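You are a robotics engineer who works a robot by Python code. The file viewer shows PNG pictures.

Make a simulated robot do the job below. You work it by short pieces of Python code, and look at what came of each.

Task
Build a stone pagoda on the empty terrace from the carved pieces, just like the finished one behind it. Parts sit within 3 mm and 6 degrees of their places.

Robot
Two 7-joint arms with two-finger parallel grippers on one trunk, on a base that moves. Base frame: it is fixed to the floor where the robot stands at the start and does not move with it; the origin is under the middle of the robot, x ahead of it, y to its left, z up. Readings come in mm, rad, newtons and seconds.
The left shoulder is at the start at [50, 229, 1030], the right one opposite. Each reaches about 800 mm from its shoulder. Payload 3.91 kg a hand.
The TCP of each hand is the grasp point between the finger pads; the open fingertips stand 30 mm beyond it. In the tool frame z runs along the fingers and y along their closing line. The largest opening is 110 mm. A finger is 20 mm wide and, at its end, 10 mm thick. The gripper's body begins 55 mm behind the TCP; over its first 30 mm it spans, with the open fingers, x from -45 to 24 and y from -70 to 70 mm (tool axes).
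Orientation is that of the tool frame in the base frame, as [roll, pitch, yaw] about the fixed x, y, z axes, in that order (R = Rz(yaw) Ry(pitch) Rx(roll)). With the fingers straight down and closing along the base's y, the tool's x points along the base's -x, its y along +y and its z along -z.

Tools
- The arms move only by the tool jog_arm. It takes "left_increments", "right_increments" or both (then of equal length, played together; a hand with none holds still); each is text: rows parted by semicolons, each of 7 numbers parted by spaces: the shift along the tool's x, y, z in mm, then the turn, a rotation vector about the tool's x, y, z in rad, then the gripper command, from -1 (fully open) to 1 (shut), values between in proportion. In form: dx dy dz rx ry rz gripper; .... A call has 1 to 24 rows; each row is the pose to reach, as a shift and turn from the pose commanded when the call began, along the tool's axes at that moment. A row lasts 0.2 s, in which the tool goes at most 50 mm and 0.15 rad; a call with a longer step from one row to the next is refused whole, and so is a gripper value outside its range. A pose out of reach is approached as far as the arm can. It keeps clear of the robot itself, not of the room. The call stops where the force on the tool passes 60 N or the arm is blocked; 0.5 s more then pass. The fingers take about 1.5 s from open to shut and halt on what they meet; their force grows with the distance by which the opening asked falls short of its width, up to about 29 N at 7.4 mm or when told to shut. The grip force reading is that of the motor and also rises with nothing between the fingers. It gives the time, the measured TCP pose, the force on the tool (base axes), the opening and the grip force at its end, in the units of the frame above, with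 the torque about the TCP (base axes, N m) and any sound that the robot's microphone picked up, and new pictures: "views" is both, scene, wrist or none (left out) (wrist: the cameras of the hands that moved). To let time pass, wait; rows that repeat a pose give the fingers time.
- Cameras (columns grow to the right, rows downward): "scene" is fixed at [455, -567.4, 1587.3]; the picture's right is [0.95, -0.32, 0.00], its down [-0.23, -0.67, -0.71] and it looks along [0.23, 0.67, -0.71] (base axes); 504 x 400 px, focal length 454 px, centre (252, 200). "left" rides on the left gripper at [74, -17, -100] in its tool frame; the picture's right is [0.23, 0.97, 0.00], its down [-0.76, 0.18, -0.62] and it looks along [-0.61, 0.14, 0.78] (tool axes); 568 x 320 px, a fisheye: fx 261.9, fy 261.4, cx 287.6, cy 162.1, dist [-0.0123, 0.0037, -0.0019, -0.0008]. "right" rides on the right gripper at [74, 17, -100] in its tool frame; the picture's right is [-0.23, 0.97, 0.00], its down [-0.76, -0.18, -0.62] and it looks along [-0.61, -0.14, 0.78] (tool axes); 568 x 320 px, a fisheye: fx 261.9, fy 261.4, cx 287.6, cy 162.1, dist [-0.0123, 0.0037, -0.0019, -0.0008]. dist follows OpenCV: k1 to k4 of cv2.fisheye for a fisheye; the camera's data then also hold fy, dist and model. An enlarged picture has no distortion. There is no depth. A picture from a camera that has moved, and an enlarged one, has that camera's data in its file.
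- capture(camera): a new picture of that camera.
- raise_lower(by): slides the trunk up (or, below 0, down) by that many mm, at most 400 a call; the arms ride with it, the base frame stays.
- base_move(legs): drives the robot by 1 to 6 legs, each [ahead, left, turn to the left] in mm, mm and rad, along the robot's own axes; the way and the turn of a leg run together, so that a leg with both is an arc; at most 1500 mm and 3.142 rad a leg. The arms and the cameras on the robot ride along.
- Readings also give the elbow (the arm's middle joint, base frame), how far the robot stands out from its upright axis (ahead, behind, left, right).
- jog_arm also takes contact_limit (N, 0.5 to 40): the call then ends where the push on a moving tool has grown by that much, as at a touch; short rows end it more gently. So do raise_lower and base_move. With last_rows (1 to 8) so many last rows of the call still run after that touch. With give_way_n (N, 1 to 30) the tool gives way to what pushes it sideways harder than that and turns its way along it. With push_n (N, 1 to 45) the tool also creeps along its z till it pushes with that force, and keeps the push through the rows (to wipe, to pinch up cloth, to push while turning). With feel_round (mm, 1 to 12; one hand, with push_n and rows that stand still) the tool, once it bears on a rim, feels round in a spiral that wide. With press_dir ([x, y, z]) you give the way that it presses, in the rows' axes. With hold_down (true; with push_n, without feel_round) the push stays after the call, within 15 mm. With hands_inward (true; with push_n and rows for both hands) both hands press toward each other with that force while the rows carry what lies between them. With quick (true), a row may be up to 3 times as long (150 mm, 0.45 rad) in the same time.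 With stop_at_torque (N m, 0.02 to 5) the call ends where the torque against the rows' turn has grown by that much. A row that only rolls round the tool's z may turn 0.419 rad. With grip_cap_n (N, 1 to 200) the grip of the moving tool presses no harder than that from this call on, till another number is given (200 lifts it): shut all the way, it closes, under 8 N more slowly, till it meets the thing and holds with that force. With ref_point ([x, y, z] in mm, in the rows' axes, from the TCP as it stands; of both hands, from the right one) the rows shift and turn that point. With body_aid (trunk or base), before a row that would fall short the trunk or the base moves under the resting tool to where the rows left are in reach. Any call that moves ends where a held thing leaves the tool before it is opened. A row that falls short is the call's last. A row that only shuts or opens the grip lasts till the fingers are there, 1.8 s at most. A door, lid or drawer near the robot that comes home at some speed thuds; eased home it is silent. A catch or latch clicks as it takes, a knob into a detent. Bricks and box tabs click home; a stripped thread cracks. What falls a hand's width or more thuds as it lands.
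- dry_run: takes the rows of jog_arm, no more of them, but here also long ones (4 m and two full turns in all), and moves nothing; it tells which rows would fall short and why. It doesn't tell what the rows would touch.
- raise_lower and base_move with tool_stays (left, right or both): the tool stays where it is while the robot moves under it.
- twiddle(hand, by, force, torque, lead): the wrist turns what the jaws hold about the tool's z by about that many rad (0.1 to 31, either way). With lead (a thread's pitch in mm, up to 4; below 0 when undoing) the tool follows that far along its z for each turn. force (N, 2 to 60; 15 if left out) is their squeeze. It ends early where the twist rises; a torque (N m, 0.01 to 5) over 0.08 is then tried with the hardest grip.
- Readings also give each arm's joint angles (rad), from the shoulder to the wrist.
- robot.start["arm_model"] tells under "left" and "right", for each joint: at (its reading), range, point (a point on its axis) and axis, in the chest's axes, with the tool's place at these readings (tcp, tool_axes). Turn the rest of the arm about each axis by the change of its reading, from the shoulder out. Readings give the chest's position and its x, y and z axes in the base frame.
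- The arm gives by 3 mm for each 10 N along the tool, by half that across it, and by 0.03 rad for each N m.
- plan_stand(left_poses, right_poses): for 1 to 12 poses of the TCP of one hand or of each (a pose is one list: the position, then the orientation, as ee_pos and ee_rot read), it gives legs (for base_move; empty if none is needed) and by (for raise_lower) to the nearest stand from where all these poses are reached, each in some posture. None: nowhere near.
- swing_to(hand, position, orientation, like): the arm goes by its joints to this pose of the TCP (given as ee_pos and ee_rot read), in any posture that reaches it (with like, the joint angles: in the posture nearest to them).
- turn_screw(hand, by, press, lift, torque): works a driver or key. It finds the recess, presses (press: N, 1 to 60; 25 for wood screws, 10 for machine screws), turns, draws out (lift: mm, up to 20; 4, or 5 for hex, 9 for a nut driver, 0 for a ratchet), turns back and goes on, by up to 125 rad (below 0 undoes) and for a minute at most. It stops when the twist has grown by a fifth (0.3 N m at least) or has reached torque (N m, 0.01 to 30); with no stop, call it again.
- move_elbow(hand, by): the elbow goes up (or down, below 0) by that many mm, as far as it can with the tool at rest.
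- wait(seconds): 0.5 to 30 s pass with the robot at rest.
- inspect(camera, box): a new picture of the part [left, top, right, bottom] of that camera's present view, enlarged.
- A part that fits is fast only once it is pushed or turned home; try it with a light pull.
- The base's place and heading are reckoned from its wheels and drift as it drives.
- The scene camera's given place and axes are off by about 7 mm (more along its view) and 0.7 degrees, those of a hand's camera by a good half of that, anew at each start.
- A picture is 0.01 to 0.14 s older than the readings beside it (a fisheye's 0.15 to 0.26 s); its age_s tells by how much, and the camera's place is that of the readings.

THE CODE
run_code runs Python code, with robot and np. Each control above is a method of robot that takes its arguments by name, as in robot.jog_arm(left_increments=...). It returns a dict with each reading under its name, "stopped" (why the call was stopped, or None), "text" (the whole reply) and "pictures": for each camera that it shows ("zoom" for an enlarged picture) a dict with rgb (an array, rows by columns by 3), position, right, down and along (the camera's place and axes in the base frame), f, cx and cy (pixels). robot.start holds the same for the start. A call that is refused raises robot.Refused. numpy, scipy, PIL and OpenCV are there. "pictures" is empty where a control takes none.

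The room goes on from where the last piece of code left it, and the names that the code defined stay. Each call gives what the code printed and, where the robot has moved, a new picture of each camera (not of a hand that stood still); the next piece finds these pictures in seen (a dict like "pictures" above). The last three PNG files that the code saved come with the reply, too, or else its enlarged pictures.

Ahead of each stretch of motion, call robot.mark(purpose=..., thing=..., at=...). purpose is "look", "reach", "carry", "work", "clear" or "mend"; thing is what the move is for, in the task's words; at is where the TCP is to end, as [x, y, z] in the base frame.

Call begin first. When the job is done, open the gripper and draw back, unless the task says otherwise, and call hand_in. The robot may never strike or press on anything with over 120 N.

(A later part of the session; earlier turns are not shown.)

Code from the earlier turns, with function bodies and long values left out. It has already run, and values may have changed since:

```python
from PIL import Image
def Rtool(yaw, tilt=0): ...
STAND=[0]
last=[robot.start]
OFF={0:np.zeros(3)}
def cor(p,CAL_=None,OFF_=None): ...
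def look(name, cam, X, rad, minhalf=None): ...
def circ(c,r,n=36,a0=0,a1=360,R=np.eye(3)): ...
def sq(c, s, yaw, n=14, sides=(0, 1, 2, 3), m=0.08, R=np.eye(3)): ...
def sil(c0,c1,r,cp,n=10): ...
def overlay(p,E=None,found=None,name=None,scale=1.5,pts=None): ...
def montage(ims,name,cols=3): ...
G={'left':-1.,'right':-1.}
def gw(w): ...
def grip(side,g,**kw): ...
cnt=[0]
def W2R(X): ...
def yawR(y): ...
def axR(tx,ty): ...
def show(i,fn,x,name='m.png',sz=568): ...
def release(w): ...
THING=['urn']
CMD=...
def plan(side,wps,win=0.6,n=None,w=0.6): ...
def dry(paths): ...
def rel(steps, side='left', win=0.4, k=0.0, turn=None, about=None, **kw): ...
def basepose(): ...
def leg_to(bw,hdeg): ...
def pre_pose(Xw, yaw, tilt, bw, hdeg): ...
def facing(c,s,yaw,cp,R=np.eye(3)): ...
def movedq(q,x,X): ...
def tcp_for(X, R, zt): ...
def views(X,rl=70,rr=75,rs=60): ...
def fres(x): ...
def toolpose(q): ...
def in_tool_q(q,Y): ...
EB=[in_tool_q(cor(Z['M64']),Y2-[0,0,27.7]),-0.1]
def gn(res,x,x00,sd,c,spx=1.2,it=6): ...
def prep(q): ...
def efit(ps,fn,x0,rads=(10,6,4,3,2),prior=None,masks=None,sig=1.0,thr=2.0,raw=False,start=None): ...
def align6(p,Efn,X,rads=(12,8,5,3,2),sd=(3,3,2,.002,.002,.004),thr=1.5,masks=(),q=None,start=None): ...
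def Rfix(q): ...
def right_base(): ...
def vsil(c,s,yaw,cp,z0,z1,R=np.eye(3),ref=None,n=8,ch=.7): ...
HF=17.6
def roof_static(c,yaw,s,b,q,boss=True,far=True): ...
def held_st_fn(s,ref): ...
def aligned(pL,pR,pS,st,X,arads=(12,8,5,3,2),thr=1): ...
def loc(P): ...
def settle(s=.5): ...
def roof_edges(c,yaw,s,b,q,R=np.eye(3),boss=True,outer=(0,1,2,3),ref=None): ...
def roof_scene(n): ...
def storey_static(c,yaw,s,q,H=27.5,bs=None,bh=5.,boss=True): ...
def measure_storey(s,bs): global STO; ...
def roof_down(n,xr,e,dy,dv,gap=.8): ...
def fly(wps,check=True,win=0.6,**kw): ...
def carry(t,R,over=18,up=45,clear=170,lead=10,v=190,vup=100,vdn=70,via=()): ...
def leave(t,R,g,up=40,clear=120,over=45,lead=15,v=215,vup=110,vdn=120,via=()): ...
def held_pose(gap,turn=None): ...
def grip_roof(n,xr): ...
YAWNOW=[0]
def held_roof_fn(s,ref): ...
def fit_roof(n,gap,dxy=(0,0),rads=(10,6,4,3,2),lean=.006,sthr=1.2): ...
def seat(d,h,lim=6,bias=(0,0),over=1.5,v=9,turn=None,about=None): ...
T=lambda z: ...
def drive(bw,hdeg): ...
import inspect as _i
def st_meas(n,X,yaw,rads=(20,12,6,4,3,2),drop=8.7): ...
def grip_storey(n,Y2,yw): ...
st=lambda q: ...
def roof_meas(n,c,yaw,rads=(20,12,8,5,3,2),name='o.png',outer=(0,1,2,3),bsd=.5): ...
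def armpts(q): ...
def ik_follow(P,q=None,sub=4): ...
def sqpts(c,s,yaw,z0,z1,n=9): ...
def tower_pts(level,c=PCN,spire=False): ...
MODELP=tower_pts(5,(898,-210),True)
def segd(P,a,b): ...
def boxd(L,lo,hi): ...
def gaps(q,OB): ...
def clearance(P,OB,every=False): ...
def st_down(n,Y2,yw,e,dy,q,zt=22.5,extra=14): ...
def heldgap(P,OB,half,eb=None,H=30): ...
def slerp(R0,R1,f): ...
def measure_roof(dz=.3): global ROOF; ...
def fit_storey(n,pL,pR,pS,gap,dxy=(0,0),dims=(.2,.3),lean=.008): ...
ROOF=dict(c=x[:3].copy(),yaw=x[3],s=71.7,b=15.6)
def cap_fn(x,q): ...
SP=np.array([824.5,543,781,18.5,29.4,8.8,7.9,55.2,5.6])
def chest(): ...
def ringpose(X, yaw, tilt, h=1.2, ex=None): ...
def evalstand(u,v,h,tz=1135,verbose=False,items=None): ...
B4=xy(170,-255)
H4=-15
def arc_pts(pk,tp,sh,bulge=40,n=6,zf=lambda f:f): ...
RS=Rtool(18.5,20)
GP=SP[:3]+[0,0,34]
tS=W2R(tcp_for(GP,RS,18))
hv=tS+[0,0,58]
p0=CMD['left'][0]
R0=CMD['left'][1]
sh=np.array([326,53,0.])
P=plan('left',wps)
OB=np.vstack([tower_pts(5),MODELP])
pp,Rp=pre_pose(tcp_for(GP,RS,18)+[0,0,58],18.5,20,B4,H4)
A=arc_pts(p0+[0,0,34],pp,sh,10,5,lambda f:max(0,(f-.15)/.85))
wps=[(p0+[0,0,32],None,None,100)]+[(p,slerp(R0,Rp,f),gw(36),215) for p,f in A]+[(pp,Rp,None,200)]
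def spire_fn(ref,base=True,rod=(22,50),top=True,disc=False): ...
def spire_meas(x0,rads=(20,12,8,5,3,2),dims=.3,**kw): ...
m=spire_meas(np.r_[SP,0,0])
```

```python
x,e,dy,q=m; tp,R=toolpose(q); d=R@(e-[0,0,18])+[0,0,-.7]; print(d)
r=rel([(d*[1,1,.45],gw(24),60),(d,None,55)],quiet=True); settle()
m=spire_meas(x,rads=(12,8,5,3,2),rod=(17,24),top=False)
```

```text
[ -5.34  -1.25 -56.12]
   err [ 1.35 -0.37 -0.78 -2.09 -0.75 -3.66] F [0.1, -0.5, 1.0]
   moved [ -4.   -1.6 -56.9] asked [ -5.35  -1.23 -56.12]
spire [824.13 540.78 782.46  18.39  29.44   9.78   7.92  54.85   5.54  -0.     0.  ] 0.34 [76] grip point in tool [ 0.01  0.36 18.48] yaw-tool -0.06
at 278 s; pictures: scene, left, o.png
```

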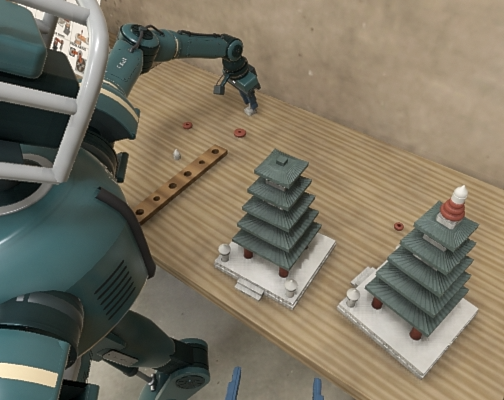

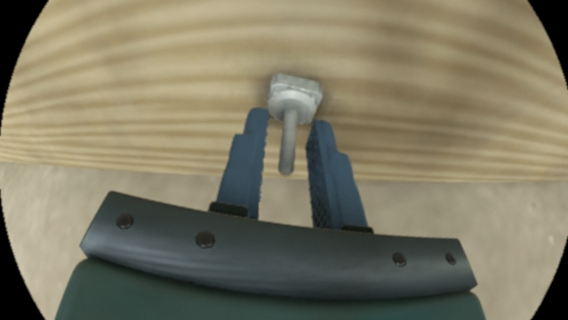

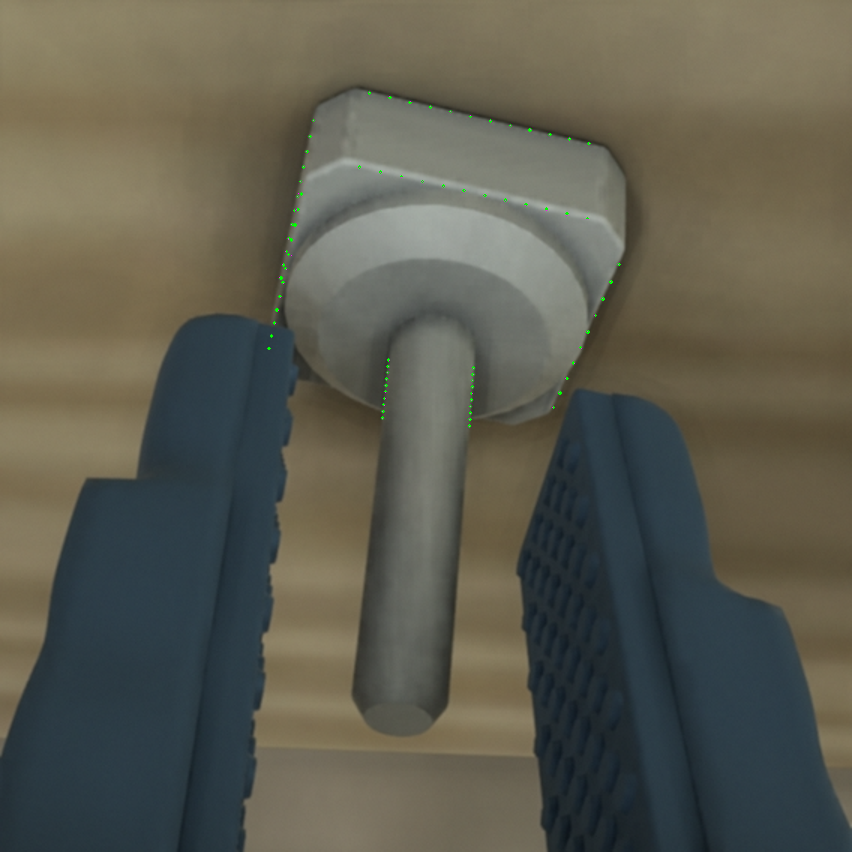

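```python
m0=spire_meas(m[0]*[1,1,1,1,1,0,1,1,1,1,1]+[0,0,0,0,0,9,0,0,0,0,0],rads=(8,5,3,2),dims=.15)
r=grip('left',1.); settle()
m=spire_meas(m0[0],rads=(8,5,3,2),rod=None,dims=.05)
x,e,dy,q=m
EB[:]=[in_tool_q(q,x[:3]),dy]; YAWNOW[0]=x[3]; SPX=x.copy(); print(EB)
TOP=dict(c=ROOF['c']+[0,0,HF],yaw=ROOF['yaw'])
t,R=held_pose(18); p0=CMD['left'][0]; R0=CMD['left'][1]; print(t,p0)
SH=np.array(last[0]['chest position'])+np.array(last[0]['chest axes']).T@[50,229,0]; print(SH)
def top_path(p0,R0,t,R,up=40,over=14,bulge=0,zfull=.72,v=200):
    A=arc_pts(p0+[0,0,up],t+[0,0,over],SH,bulge,7,lambda f:min(1,f/zfull))
    u=(t-A[-1][0])*[1,1,0]; u/=np.linalg.norm(u)
    return [(p0+[0,0,up],None,None,100)]+[(p,slerp(R0,R,min(1,f*1.1)),None,v) for p,f in A]+[(t-u*10+[0,0,over],R,None,v*.9),(t,None,None,70)]
wps=top_path(p0,R0,t,R); P=plan('left',wps); clearance(P,OB); print(heldgap(P,OB,20,H=55)); print(dry({'left':P}))
```

```text
spire [823.69 540.62 782.99  18.26  29.45   9.     7.85  54.79   5.49  -0.    -0.  ] 0.19 [90] grip point in tool [ 0.27  0.34 17.82] yaw-tool -0.19
left t 279.1 pos [825.4 536.2 833. ] yaw 18.28 z [0.3251, 0.1031, -0.94] F [0.5, -0.7, 1.0] T [0.02, -0.02, 0.02] w 6.9 gf 28.5
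   q [1.192, 1.492, -1.677, 0.841, 1.946, -0.85, -0.154] elbow [514.4, 378.1, 1115.6] chest [287.9, -114.3, 1135.4]
spire [823.61 540.17 783.08  18.24  29.46   9.     7.85  54.78   5.5   -0.    -0.  ] 0.21 [65] grip point in tool [ 0.45 -0.27 17.81] yaw-tool -0.21
[array([12.07, -0.11, 49.77]), np.float64(-0.21356939102212635)]
[ 700.15   -3.59 1122.87] [824.05 536.37 833.28]
[ 396.64   93.33 1135.3 ]
least gaps upper/fore/wrist/body/cam/fingers [202. 181.  97. 109.  88.  56.] rows [22 22 22 22 13 22] end elbow [ 647.  249. 1233.] q [ 2.02  0.84 -1.47  2.13  1.78 -1.99  2.21] short 0.0
[392. 392. 389. 375. 352. 327. 304. 283. 266. 252. 235. 211. 186. 161. 137. 109.  81.  53.  33.  21.  16.  11.   9.]
['every row is in reach']
at 280 s; pictures: scene, left, o.png
```

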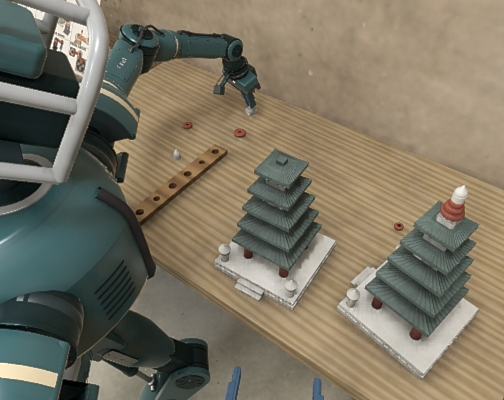

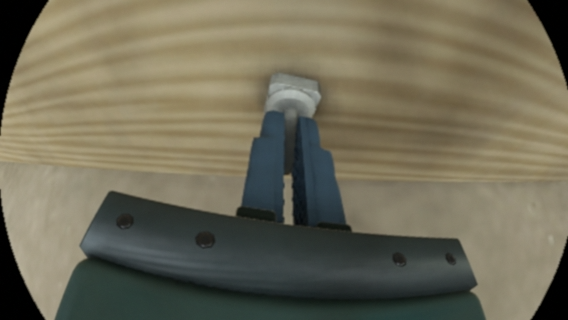

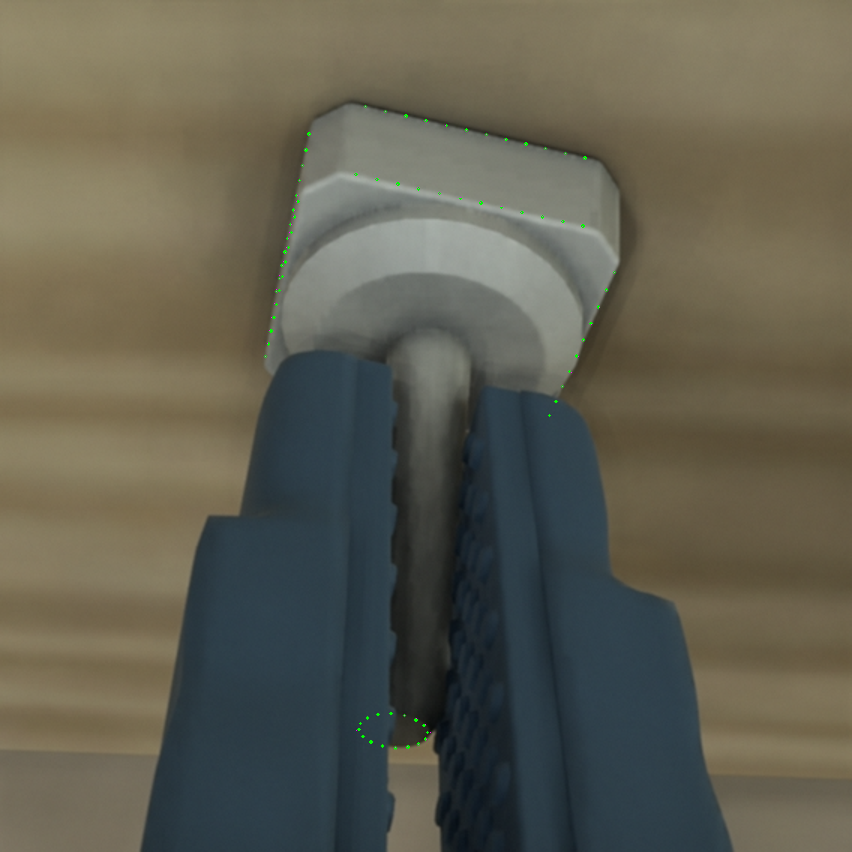

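```python
t,R=held_pose(19); wps=top_path(p0,R0,t,R,over=13)
robot.mark(purpose='carry',thing=THING[0],at=(t-[0,0,18]).tolist())
fly(wps)
pL,pR,pS=views(TOP['c']+[0,0,14],55,52,52)
montage([Image.fromarray(p['rgb']).resize((660,660*p['rgb'].shape[0]//p['rgb'].shape[1]),Image.LANCZOS) for p in(pL,pR,pS)],'r.png')
```

```text
23 rows; every row is in reach
left t 284.6 pos [ 698.4   -4.2 1124.8] yaw 38.10 z [0.2718, 0.2046, -0.9404] F [0.1, 0.2, -1.1] T [0.01, -0.02, -0.01] w 6.9 gf 28.8
   q [2.293, 0.827, -1.777, 2.128, 1.861, -1.801, 2.154] elbow [616.0, 258.3, 1280.6] chest [288.0, -114.3, 1135.8]
   err [-1.75 -0.61  0.93 -4.55 -2.38 -5.38] F [0.1, 0.2, -1.1]
at 285 s; pictures: scene, left, r.png
```

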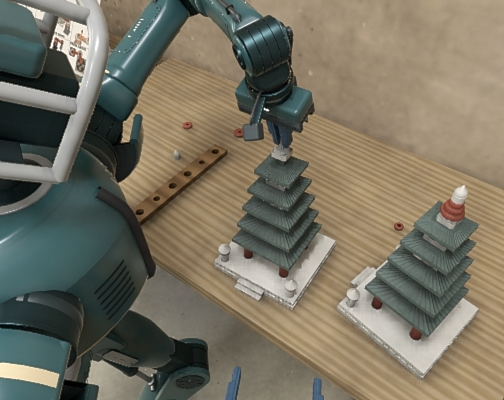

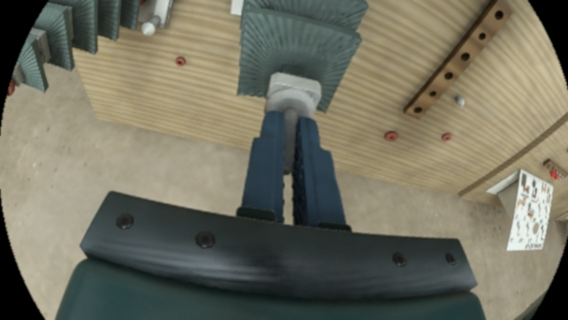

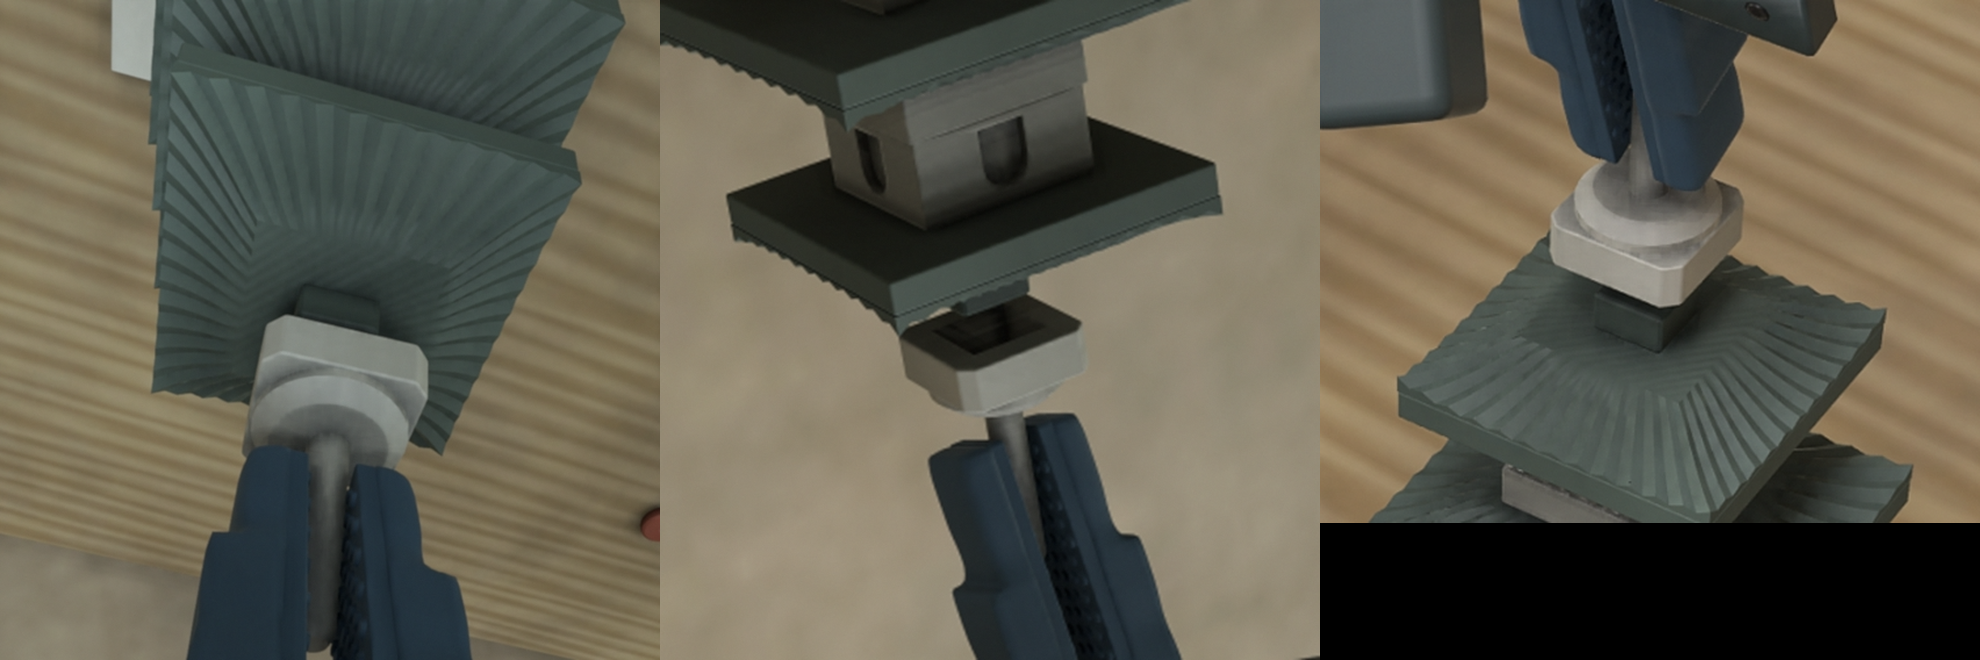

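```python
def top_cams(pL,pR,pS):
    st=lambda q: roof_static(ROOF['c'],ROOF['yaw'],ROOF['s'],ROOF['b'],q,boss=False)
    stR=lambda q: np.vstack([st(q),sq(ROOF['c'],ROOF['s'],ROOF['yaw'],12,[k for k in range(4) if k not in facing(ROOF['c'],ROOF['s'],ROOF['yaw'],q['position'])],m=.04)[[0,1,2,9,10,11,12,13,14,21,22,23]]])
    qB=right_base(); qR=align6(pR,st,TOP['c'],rads=(8,5,3,2),sd=(.6,.6,.5,2e-4,2e-4,2e-4),thr=1,q=movedq(cor(pR),qB['x6'],qB['X6']))
    qS=cor(pS); qS['E0']=st(qS); return qR,qS
def fit_spire(pL,pR,pS,gap,dxy=(0,0),rod=None):
    qR,qS=top_cams(pL,pR,pS)
    x0=np.r_[TOP['c']+[*dxy,gap],TOP['yaw'],SPX[4:9],0,0]; f0=spire_fn(x0,rod=None,top=False)
    def fn(x,q):
        E=f0(x,q); R=axR(x[9],x[10])
        if q['cam']=='right': E=np.vstack([E,sil(x[:3]+R[:,2]*19,x[:3]+R[:,2]*22,x[6]/2,q['position'],5)])
        if q['cam']=='left': E=np.vstack([E,sil(x[:3]+R[:,2]*16.5,x[:3]+R[:,2]*19,x[6]/2,q['position'],4)])
        return E
    pr=[5,5,5,3,.3,.3,.1,.01,.01,.008,.008]
    y,ii=efit([qS],fn,x0,rads=(24,16,10,6,4,3,2),prior=[3,3,2,2,.2,.2,.1,.01,.01,.003,.003],raw=True,thr=1.5); print('  scene first',y[:3]-TOP['c'],'%.2f'%(y[3]-TOP['yaw']),ii['med'],ii['n'])
    x,i=efit([qR,qS],fn,x0,start=y,rads=(16,10,6,4,3,2),prior=pr,raw=True,thr=1.5)
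    d=x[:3]-TOP['c']; dy=x[3]-TOP['yaw']; print('piece-seat',d,'yaw %.2f'%dy,'lean',np.degrees(x[9:]),x[4:7],i['med'],i['n'])
    q=cor(pL); tp,R=toolpose(q); cb=tp+R@EB[0]; print('  by readings',cb-TOP['c'])
    q=movedq(q,np.r_[x[:3]-cb,0,0,0],cb)
    q=align6(pL,lambda q: fn(x,q),x[:3],rads=(12,8,5,3,2),sd=(2,2,2,1e-4,1e-4,.01),thr=1,q=q)
    qL=align6(pL,lambda q: roof_static(ROOF['c'],ROOF['yaw'],ROOF['s'],ROOF['b'],q),x[:3],rads=(8,5,3,2),sd=(2,2,.3,1e-4,1e-4,.01),thr=1,q=q); print('  hand camera',d+qL['x6'][:3])
    i['qs']=[qL,qR,qS]; show(i,fn,x,sz=660); return d,dy,x
d,dy,x=fit_spire(pL,pR,pS,19,(-1,0))
```

```text
align6 right [ 0.42 -0.07  1.5 ] [0.01 0.02 0.02] med 0.21 171 / 172
  align6 right [-0.21 -0.24  0.2 ] [-0. -0.  0.] med 0.40 64 / 64
  scene first [-1.47 -0.83 19.26] -0.00 0.17 [64]
piece-seat [-0.07  2.09 16.63] yaw 0.13 lean [0.1  0.11] [29.71  9.62  7.87] 0.37 [67, 64]
  by readings [-1.91  0.05 19.82]
  align6 left [-0.25 -0.21  0.38] [ 0.   -0.   -0.07] med 0.54 61 / 66
  align6 left [-0.46  0.   -0.25] [-0.   -0.    0.26] med 0.13 47 / 52
  hand camera [-0.53  2.09 16.38]
at 285 s; pictures: m.png
```

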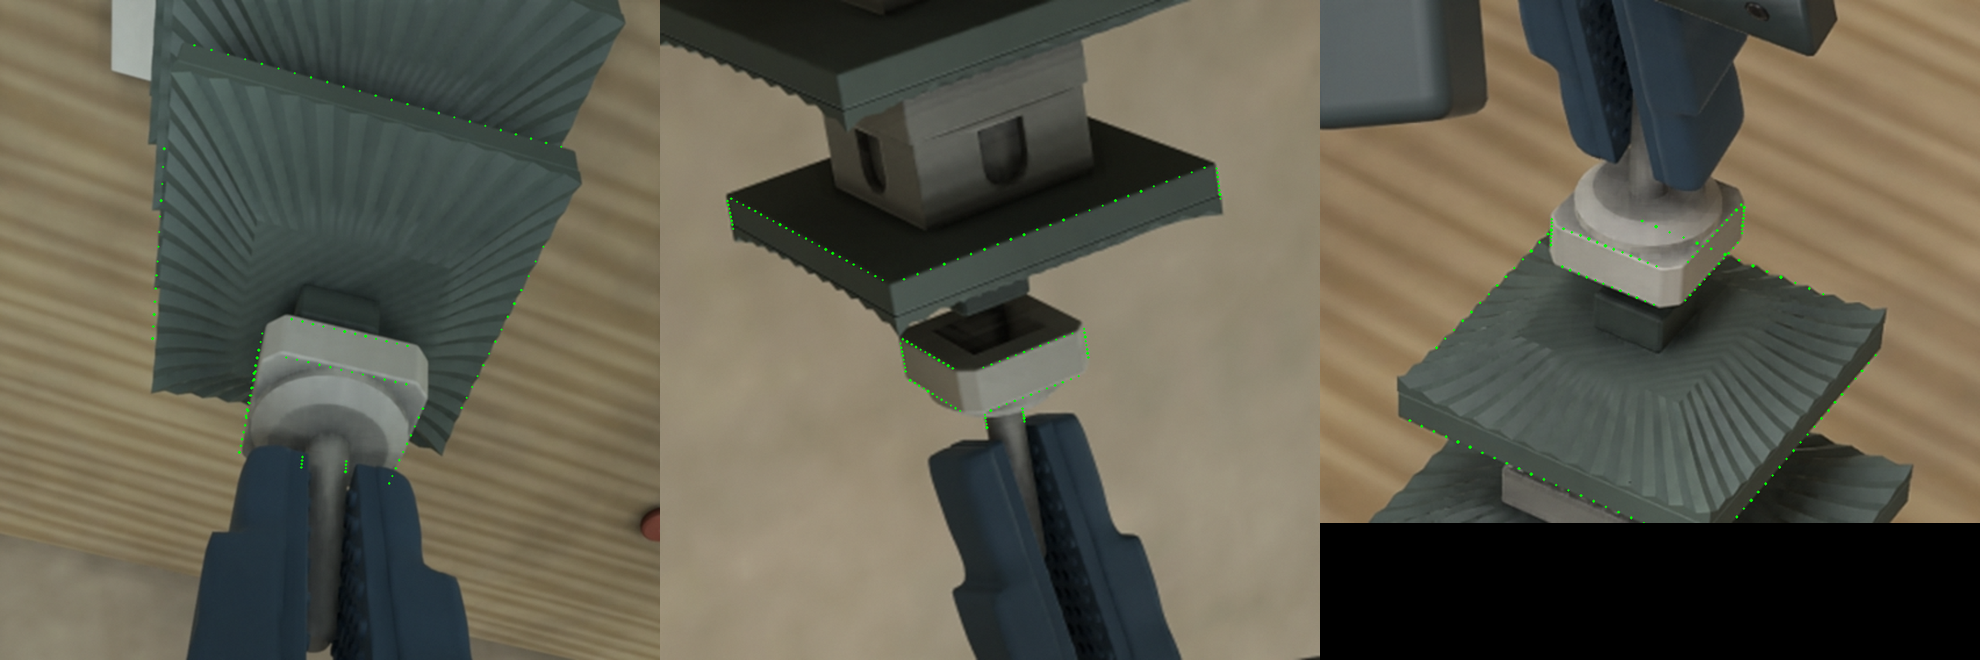

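```python
SPX[4]=29.8; SPX[5]=9.2; SPX[6]=8.
pL2,pR2,pS2=views(x[:3]+[0,0,2],30,46,46)
d,dy,x=fit_spire(pL,pR2,pS2,16.6,(0,2))
# hand camera on its own: spire by its edges, roof by its eaves and boss
q=cor(pL2); tp,R=toolpose(q); cb=tp+R@EB[0]; fs=spire_fn(np.r_[cb,TOP['yaw']],rod=None,top=False)
y,ii=efit([q],fs,np.r_[cb,TOP['yaw'],29.46,9,8,55,5.5,0,0],rads=(8,5,3,2),prior=[2,2,2,2,.01,.3,.01,.01,.01,1e-3,1e-3],raw=True,thr=1); print('in tool now',in_tool_q(q,y[:3]),y,ii['med'])
o=q['position']; print('ray to base centre',(y[:3]-o)/np.linalg.norm(y[:3]-o),np.linalg.norm(y[:3]-o)); ii['ims'][0].save('o.png')
qa=align6(pL,lambda q: roof_static(ROOF['c'],ROOF['yaw'],ROOF['s'],ROOF['b'],q),x[:3],rads=(14,10,8,5,3,2),sd=(2.5,2.5,1.5,1e-3,1e-3,.005),thr=1,q=cor(pL))
qq=cor(pL); yt=in_tool_q(q,y[:3]); tpa,Ra=toolpose(qa)
for s in(29.46,29.8,30.): 
    Yw=tpa+Ra@yt; Yw=qa['position']+(Yw-qa['position'])*s/29.46; print(s,Yw-TOP['c'])
overlay(qa,qa['E0'],name='r.png')
```

```text
align6 right [ 0.42 -0.08  1.5 ] [0.01 0.02 0.02] med 0.21 171 / 172
  align6 right [-0.16 -0.23  0.2 ] [-0. -0.  0.] med 0.35 64 / 64
  scene first [-0.32  1.95 16.96] 0.51 0.37 [63]
piece-seat [-0.02  2.22 16.69] yaw 0.07 lean [0.1  0.05] [29.78  9.62  7.99] 0.4 [67, 64]
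  by readings [-1.91  0.05 19.82]
  align6 left [-0.41 -0.39  0.63] [ 0.   -0.   -0.12] med 0.55 61 / 66
  align6 left [-0.4  -0.03 -0.36] [-0.   -0.    0.28] med 0.18 49 / 52
  hand camera [-0.42  2.19 16.33]
in tool now [12.16 -0.25 49.91] [ 699.01    1.99 1073.62   38.11   29.46    9.85    8.     55.      5.5     0.     -0.  ] 0.48
ray to base centre [ 0.47  0.5  -0.73] 161.0747750028249
  align6 left [ 1.17  1.88 -3.18] [-0.   -0.    0.17] med 0.13 47 / 52
29.46 [-0.67  1.8  16.47]
29.8 [ 0.19  2.73 15.12]
30.0 [ 0.7   3.28 14.32]
at 285 s; pictures: m.png, o.png, r.png
```

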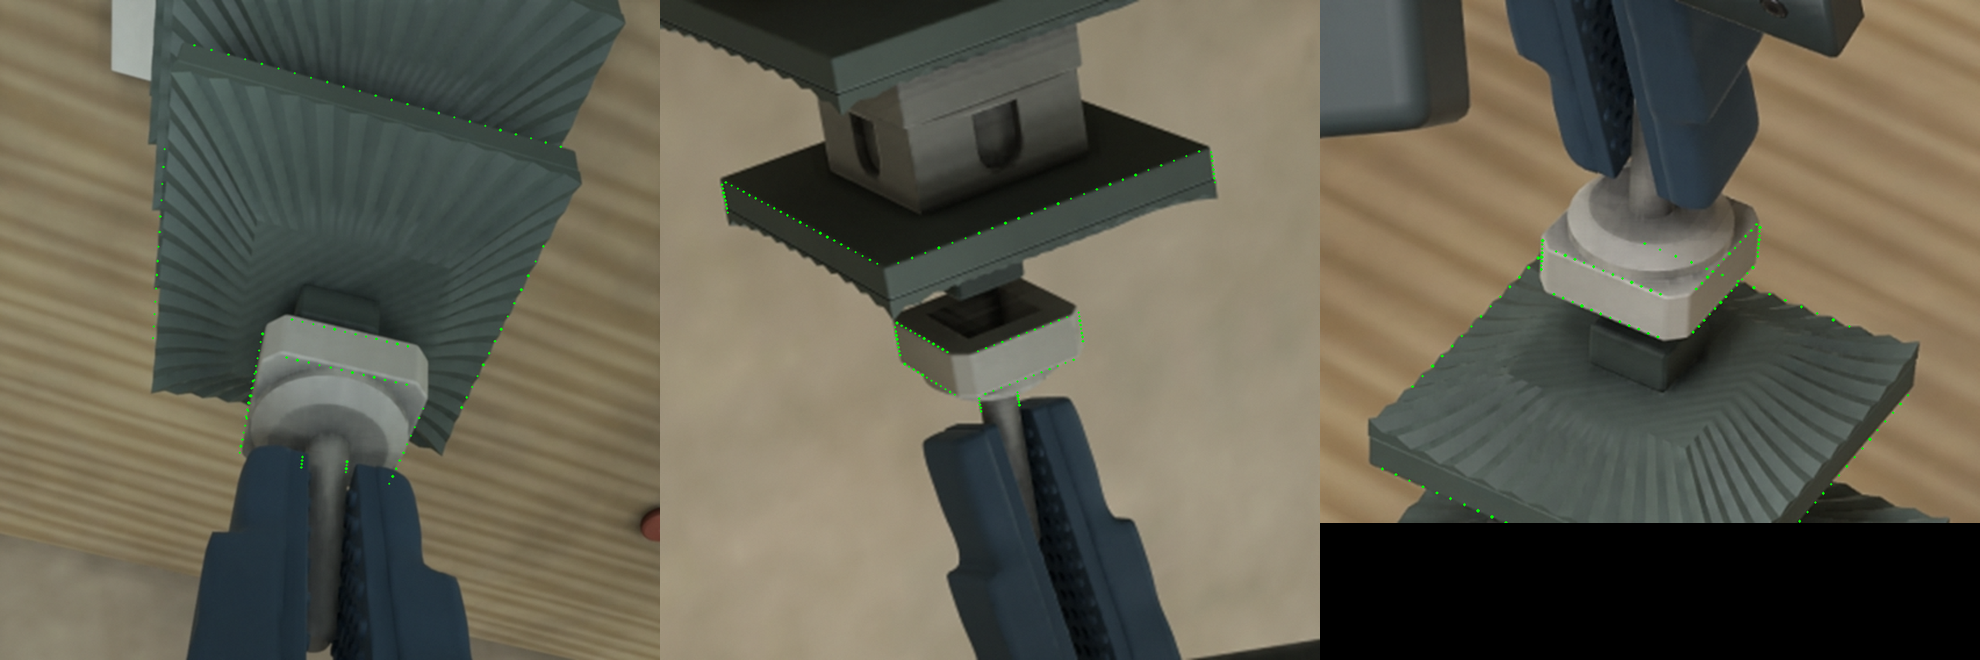

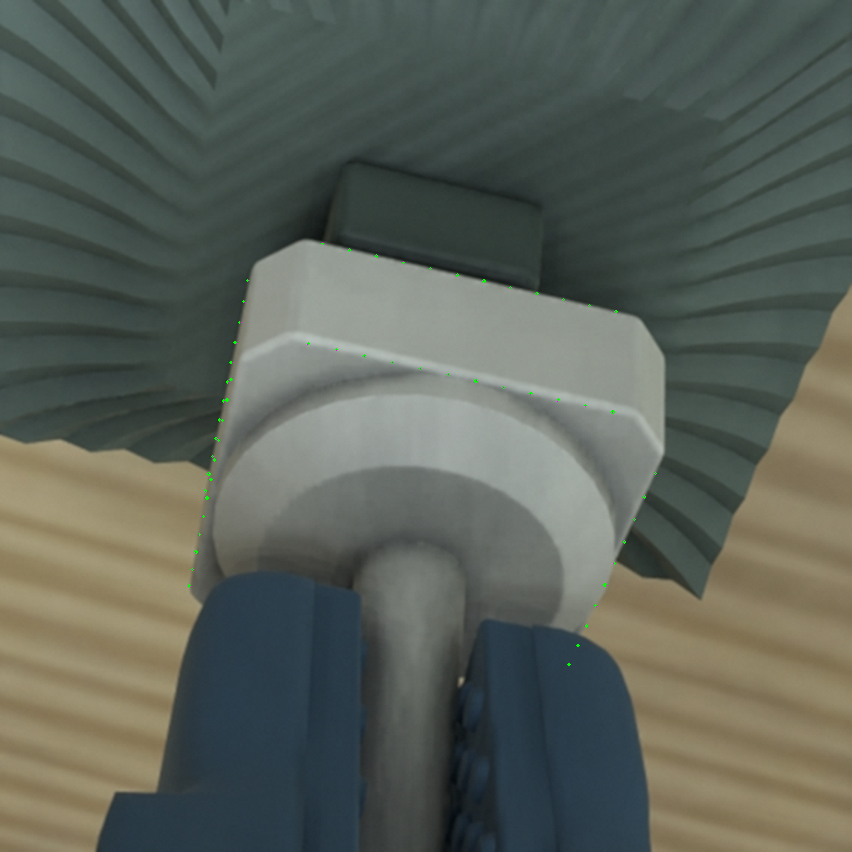

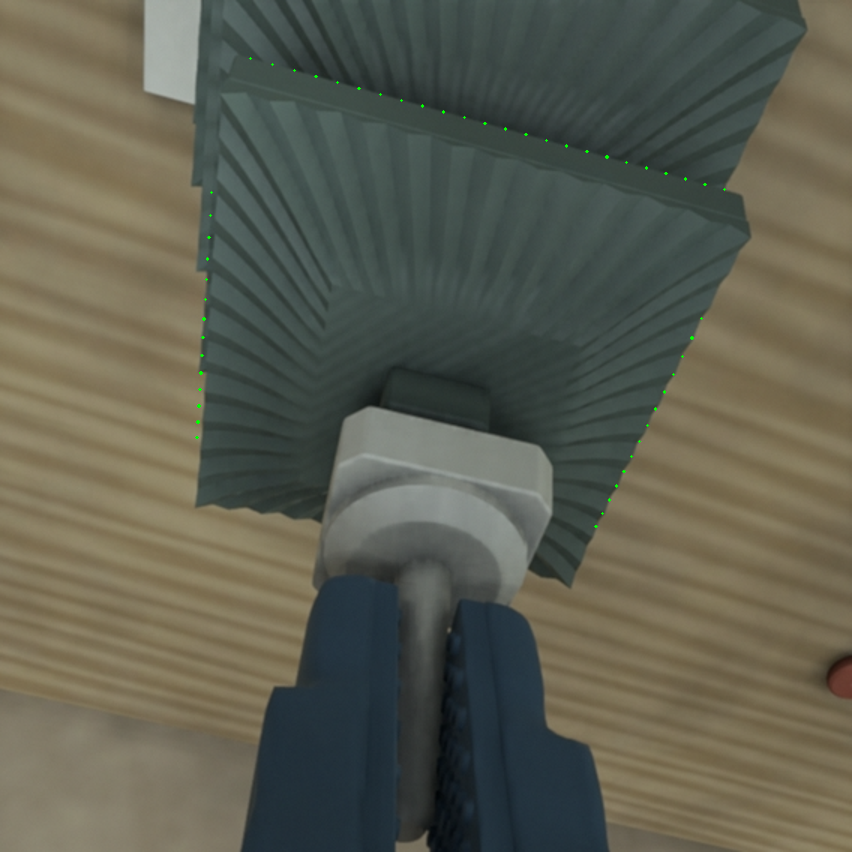

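```python
d=np.array([-.3,2.0,16.6]); SPX[4]=29.65
r=rel([([.0,-2.1,-4],None,14),([.0,-2.1,-6.8],None,12)],quiet=True,contact_limit=5); settle()
pL,pR,pS=views(TOP['c']+[0,0,12],55,46,46)
d,dy,x=fit_spire(pL,pR,pS,9.8,(0,0))
```

```text
err [-1.94  1.09  0.73 -3.81 -1.8  -5.04] F [0.6, 0.4, 0.5]
   moved [-0.2 -0.7 -7.1] asked [-0.01 -2.1  -6.8 ]
  align6 right [ 0.36 -0.12  1.5 ] [0.01 0.02 0.01] med 0.21 170 / 172
  align6 right [-0.16 -0.23  0.19] [-0. -0.  0.] med 0.32 64 / 64
  scene first [-1.54  0.49 10.72] 0.25 0.24 [64]
piece-seat [-1.08  1.27 10.02] yaw 0.39 lean [0.15 0.11] [29.85  9.68  7.99] 0.45 [62, 64]
  by readings [-2.4  -1.77 11.97]
  align6 left [-0.53 -0.55  0.9 ] [ 0.   -0.    0.06] med 0.60 61 / 66
  align6 left [-0.2  -0.03 -0.21] [-0.   -0.    0.09] med 0.28 51 / 52
  hand camera [-1.28  1.24  9.82]
at 287 s; pictures: scene, left, m.png
```

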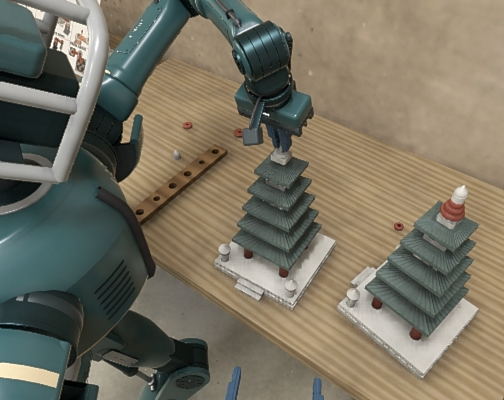

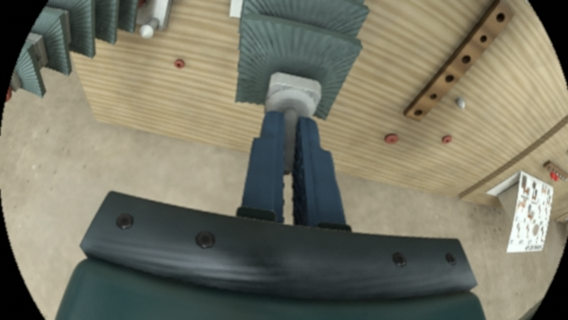

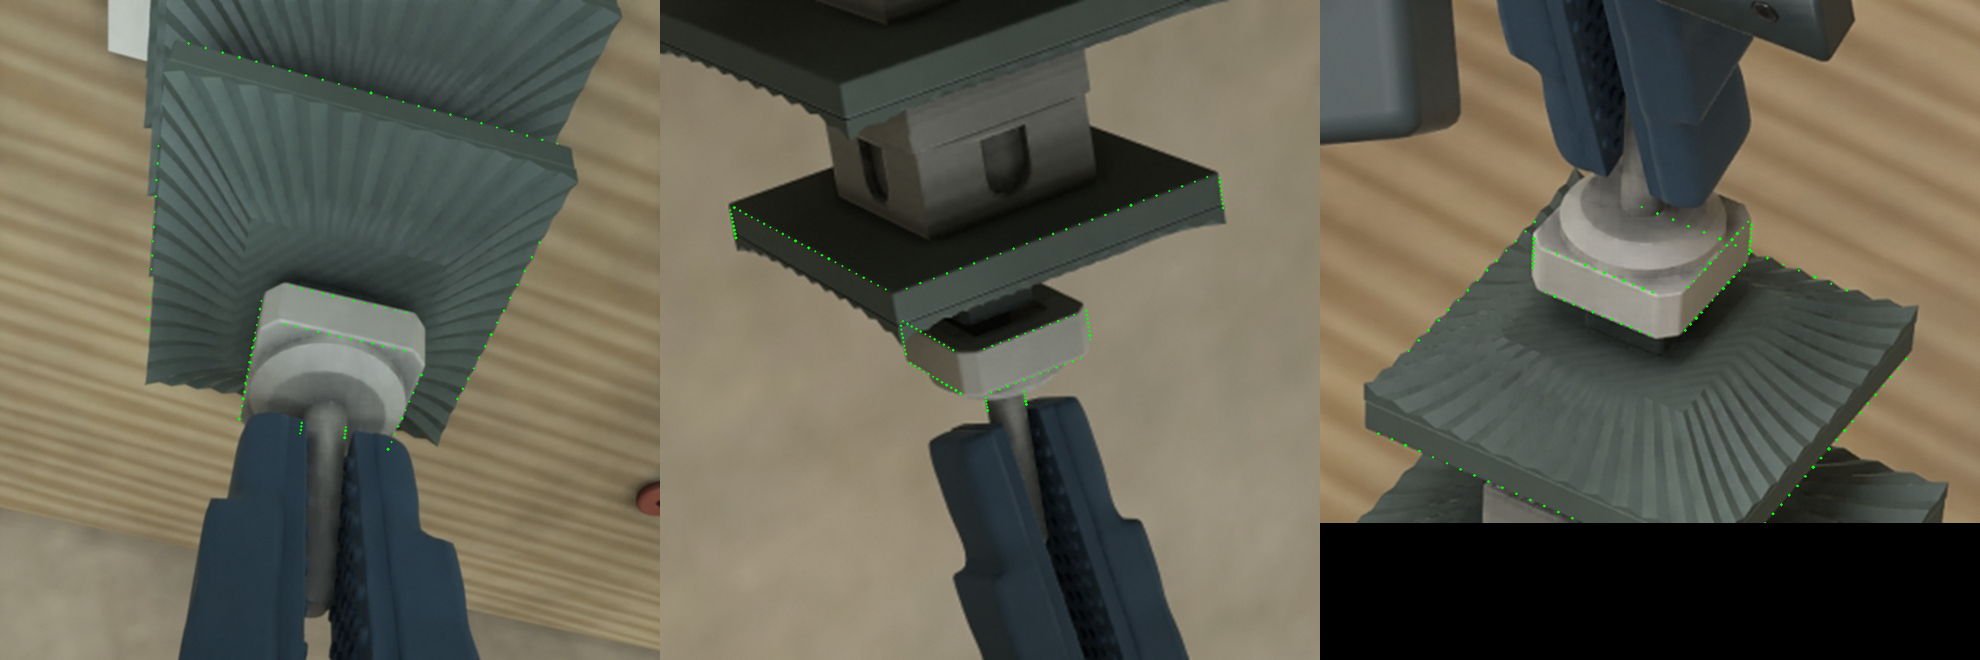

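```python
r=rel([([1.0,-1.15,-1.0],None,5),([1.0,-1.15,-3],None,7),([1.0,-1.15,-10.9],None,8)],contact_limit=5); settle()
pL,pR,pS=views(TOP['c']+[0,0,8],55,46,46)
d,dy,x=fit_spire(pL,pR,pS,0.3,(0,0))
```

```text
left t 289.4 pos [ 698.6   -4.8 1107.1] yaw 37.93 z [0.2746, 0.2055, -0.9393] F [0.2, 0.3, -0.5] T [-0.03, 0.01, -0.02] w 6.9 gf 28.6
   q [2.262, 0.829, -1.791, 2.157, 1.829, -1.773, 2.178] elbow [619.9, 252.1, 1274.2] chest [288.0, -114.2, 1135.8]
   err [-2.53  2.05  0.93 -2.69 -4.73 -8.39] F [0.2, 0.3, -0.5]
   moved [  0.4  -0.2 -10.7] asked [  1.    -1.15 -10.9 ]
  align6 right [ 0.17 -0.21  1.54] [0.01 0.03 0.02] med 0.20 170 / 172
  align6 right [-0.04 -0.09  0.07] [-0. -0.  0.] med 0.34 64 / 64
  scene first [-0.6  -1.26  0.33] 0.10 0.26 [62]
piece-seat [-0.53 -1.3   0.25] yaw 0.60 lean [ 0.27 -0.13] [29.6   9.72  7.98] 0.42 [51, 63]
  by readings [-1.67 -3.41  2.21]
  align6 left [-0.08 -0.06  0.17] [ 0.   -0.    0.29] med 0.40 60 / 66
  align6 left [-0.19  0.51 -0.21] [-0. -0.  0.] med 0.15 48 / 52
  hand camera [-0.72 -0.79  0.03]
at 290 s; pictures: scene, left, m.png
```

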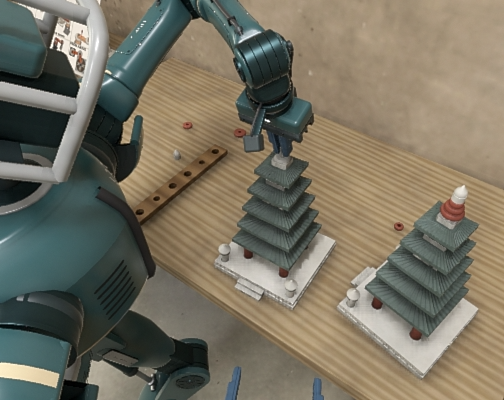

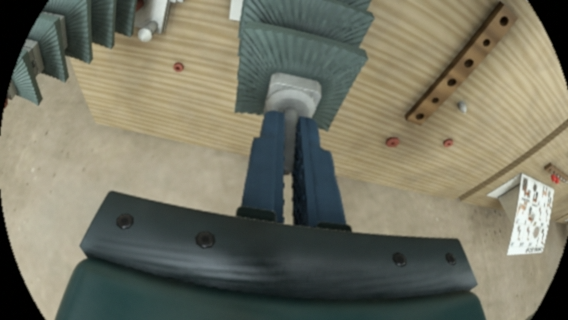

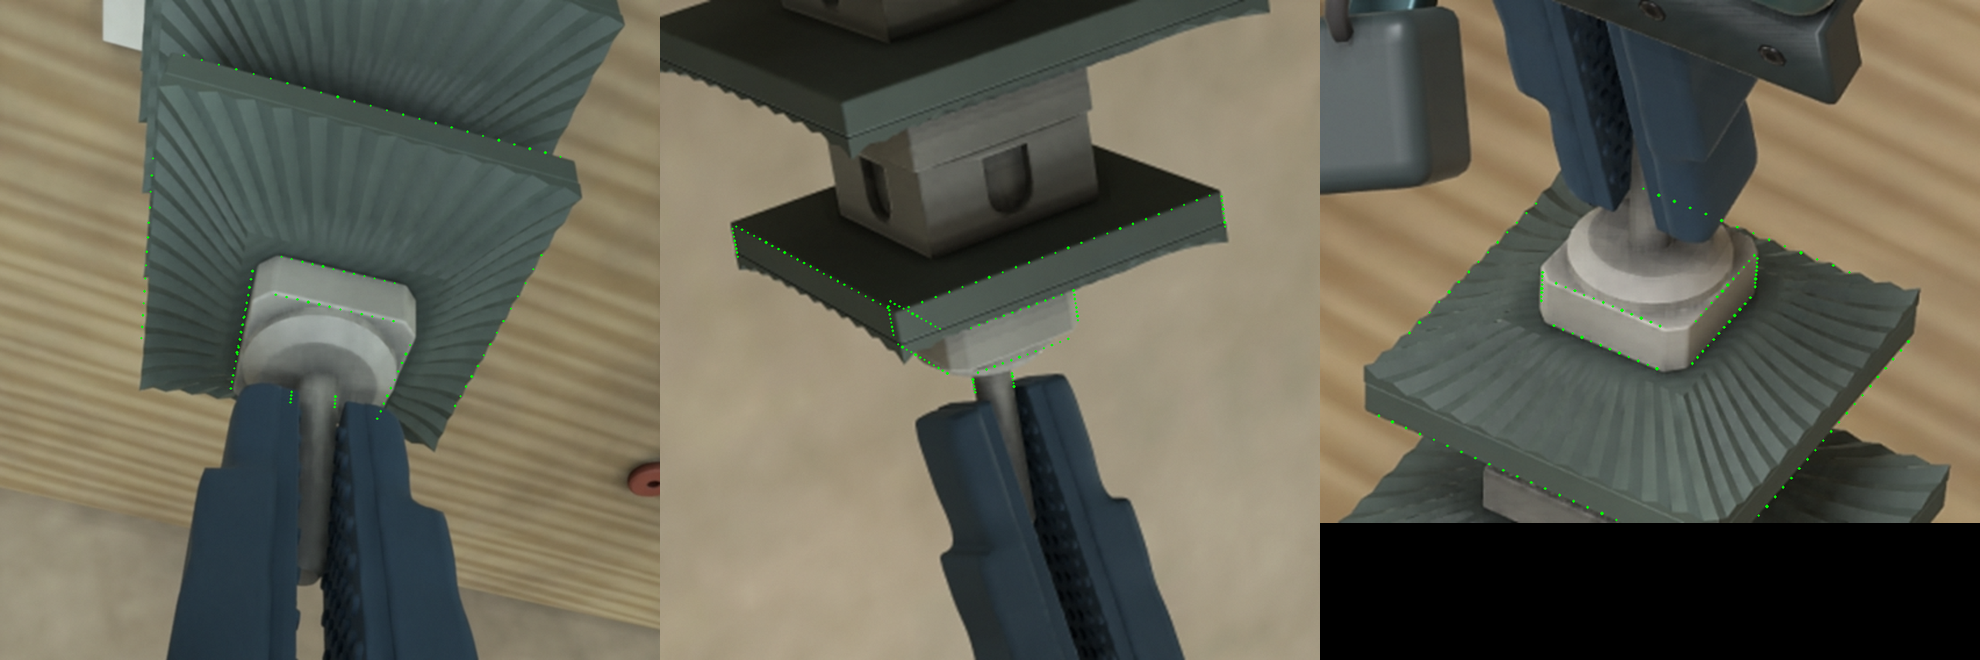

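```python
SPW=x.copy()
def rodpts(z0=1054,z1=1110,r=4,c=None):
    c=SPW[:2] if c is None else c; return np.array([[c[0]+r*np.cos(a),c[1]+r*np.sin(a),z] for a in np.radians(np.arange(0,360,45)) for z in np.arange(z0,z1+.1,4)])
def fingergap(P,O,lag=0):
    O=O-[OFF[STAND[0]][0],OFF[STAND[0]][1],0]; out=[]
    for k,(p,R,g) in enumerate(P):
        w=(1-g)*55; L=(O-p)@R; out.append(min(boxd(L,[-11,s*w/2 if s>0 else -w/2-16,-55],[11,w/2+16 if s>0 else -w/2,29]) for s in(1,-1)))
    return np.array(out).round(0)
def down_path(p0,R0,t,R,g,up=36,over=30,bulge=0,zhold=.22,v=215):
    A=arc_pts(p0+[0,0,up+4],t+[0,0,over],SH,bulge,7,lambda f:max(0,(f-zhold)/(1-zhold)))
    u=(t-A[-1][0])*[1,1,0]; u/=np.linalg.norm(u)
    return [(p0+[0,0,up],None,None,100)]+[(p,slerp(R0,R,f),g if f>.3 else None,v) for p,f in A]+[(t-u*12+[0,0,over],R,g,v*.9),(t,None,None,110)]
tp,RR=ringpose([758.8,447.3,781],25,12); tR=W2R(tp); RR=Rtool(yawR(25),12); p0=CMD['left'][0]; R0=CMD['left'][1]
wps=down_path(p0,R0,tR+[-2,0,42],RR,gw(54),up=38,bulge=15)
g0=G['left']; G['left']=gw(36); P=plan('left',wps); G['left']=g0
OB=np.vstack([tower_pts(5),rodpts(),MODELP]); clearance(P,OB); print(fingergap(P,OB)); print(dry({'left':P}))
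```

```text
least gaps upper/fore/wrist/body/cam/fingers [217. 139.  39.  54.  47.   0.] rows [0 0 0 0 7 0] end elbow [ 430.  400. 1101.] q [ 2.    1.82 -2.18  1.49  1.39 -1.18  0.44] short 0.0
[ 12.  12.  12.  22.  50.  77.  95. 116. 134. 153. 175. 197. 217. 222. 232. 245. 257. 264. 267. 267.]
['every row is in reach']
at 290 s; pictures: scene
```

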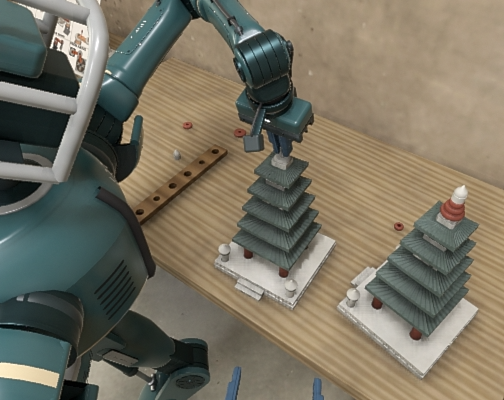

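```python
release(36)
THING[0]='large ring'
robot.mark(purpose='reach',thing=THING[0],at=tR.tolist())
fly(wps)
pl=look('ringL_L','left',[758.8,447.3,786],28); cnt[0]+=1
pR=look('spR','right',TOP['c']+[0,0,20],52); pS=look('spS','scene',TOP['c']+[0,0,20],50)
montage([Image.fromarray(p['rgb']).resize((660,660*p['rgb'].shape[0]//p['rgb'].shape[1]),Image.LANCZOS) for p in(pl,pR,pS)],'r.png')
```

```text
left t 290.6 pos [ 698.6   -6.7 1105.9] yaw 38.03 z [0.2732, 0.2073, -0.9394] F [-0.5, 0.1, -0.4] T [0.0, 0.01, -0.01] w 36.0 gf 0.2
   q [2.26, 0.826, -1.791, 2.155, 1.829, -1.773, 2.182] elbow [623.3, 253.8, 1274.6] chest [287.9, -114.2, 1135.8]
20 rows; every row is in reach
left t 294.9 pos [759.4 442.6 854.1] yaw 24.46 z [0.1921, 0.0836, -0.9778] F [0.6, 0.6, 0.0] T [-0.01, -0.03, 0.0] w 54.1 gf 0.0
   q [2.018, 1.817, -2.199, 1.482, 1.396, -1.176, 0.428] elbow [428.6, 399.7, 1100.3] chest [287.9, -114.2, 1137.3]
   err [ 0.46 -0.35 -0.06 -2.54 -2.88 -5.37] F [0.6, 0.6, 0.0]
at 295 s; pictures: scene, left, r.png
```

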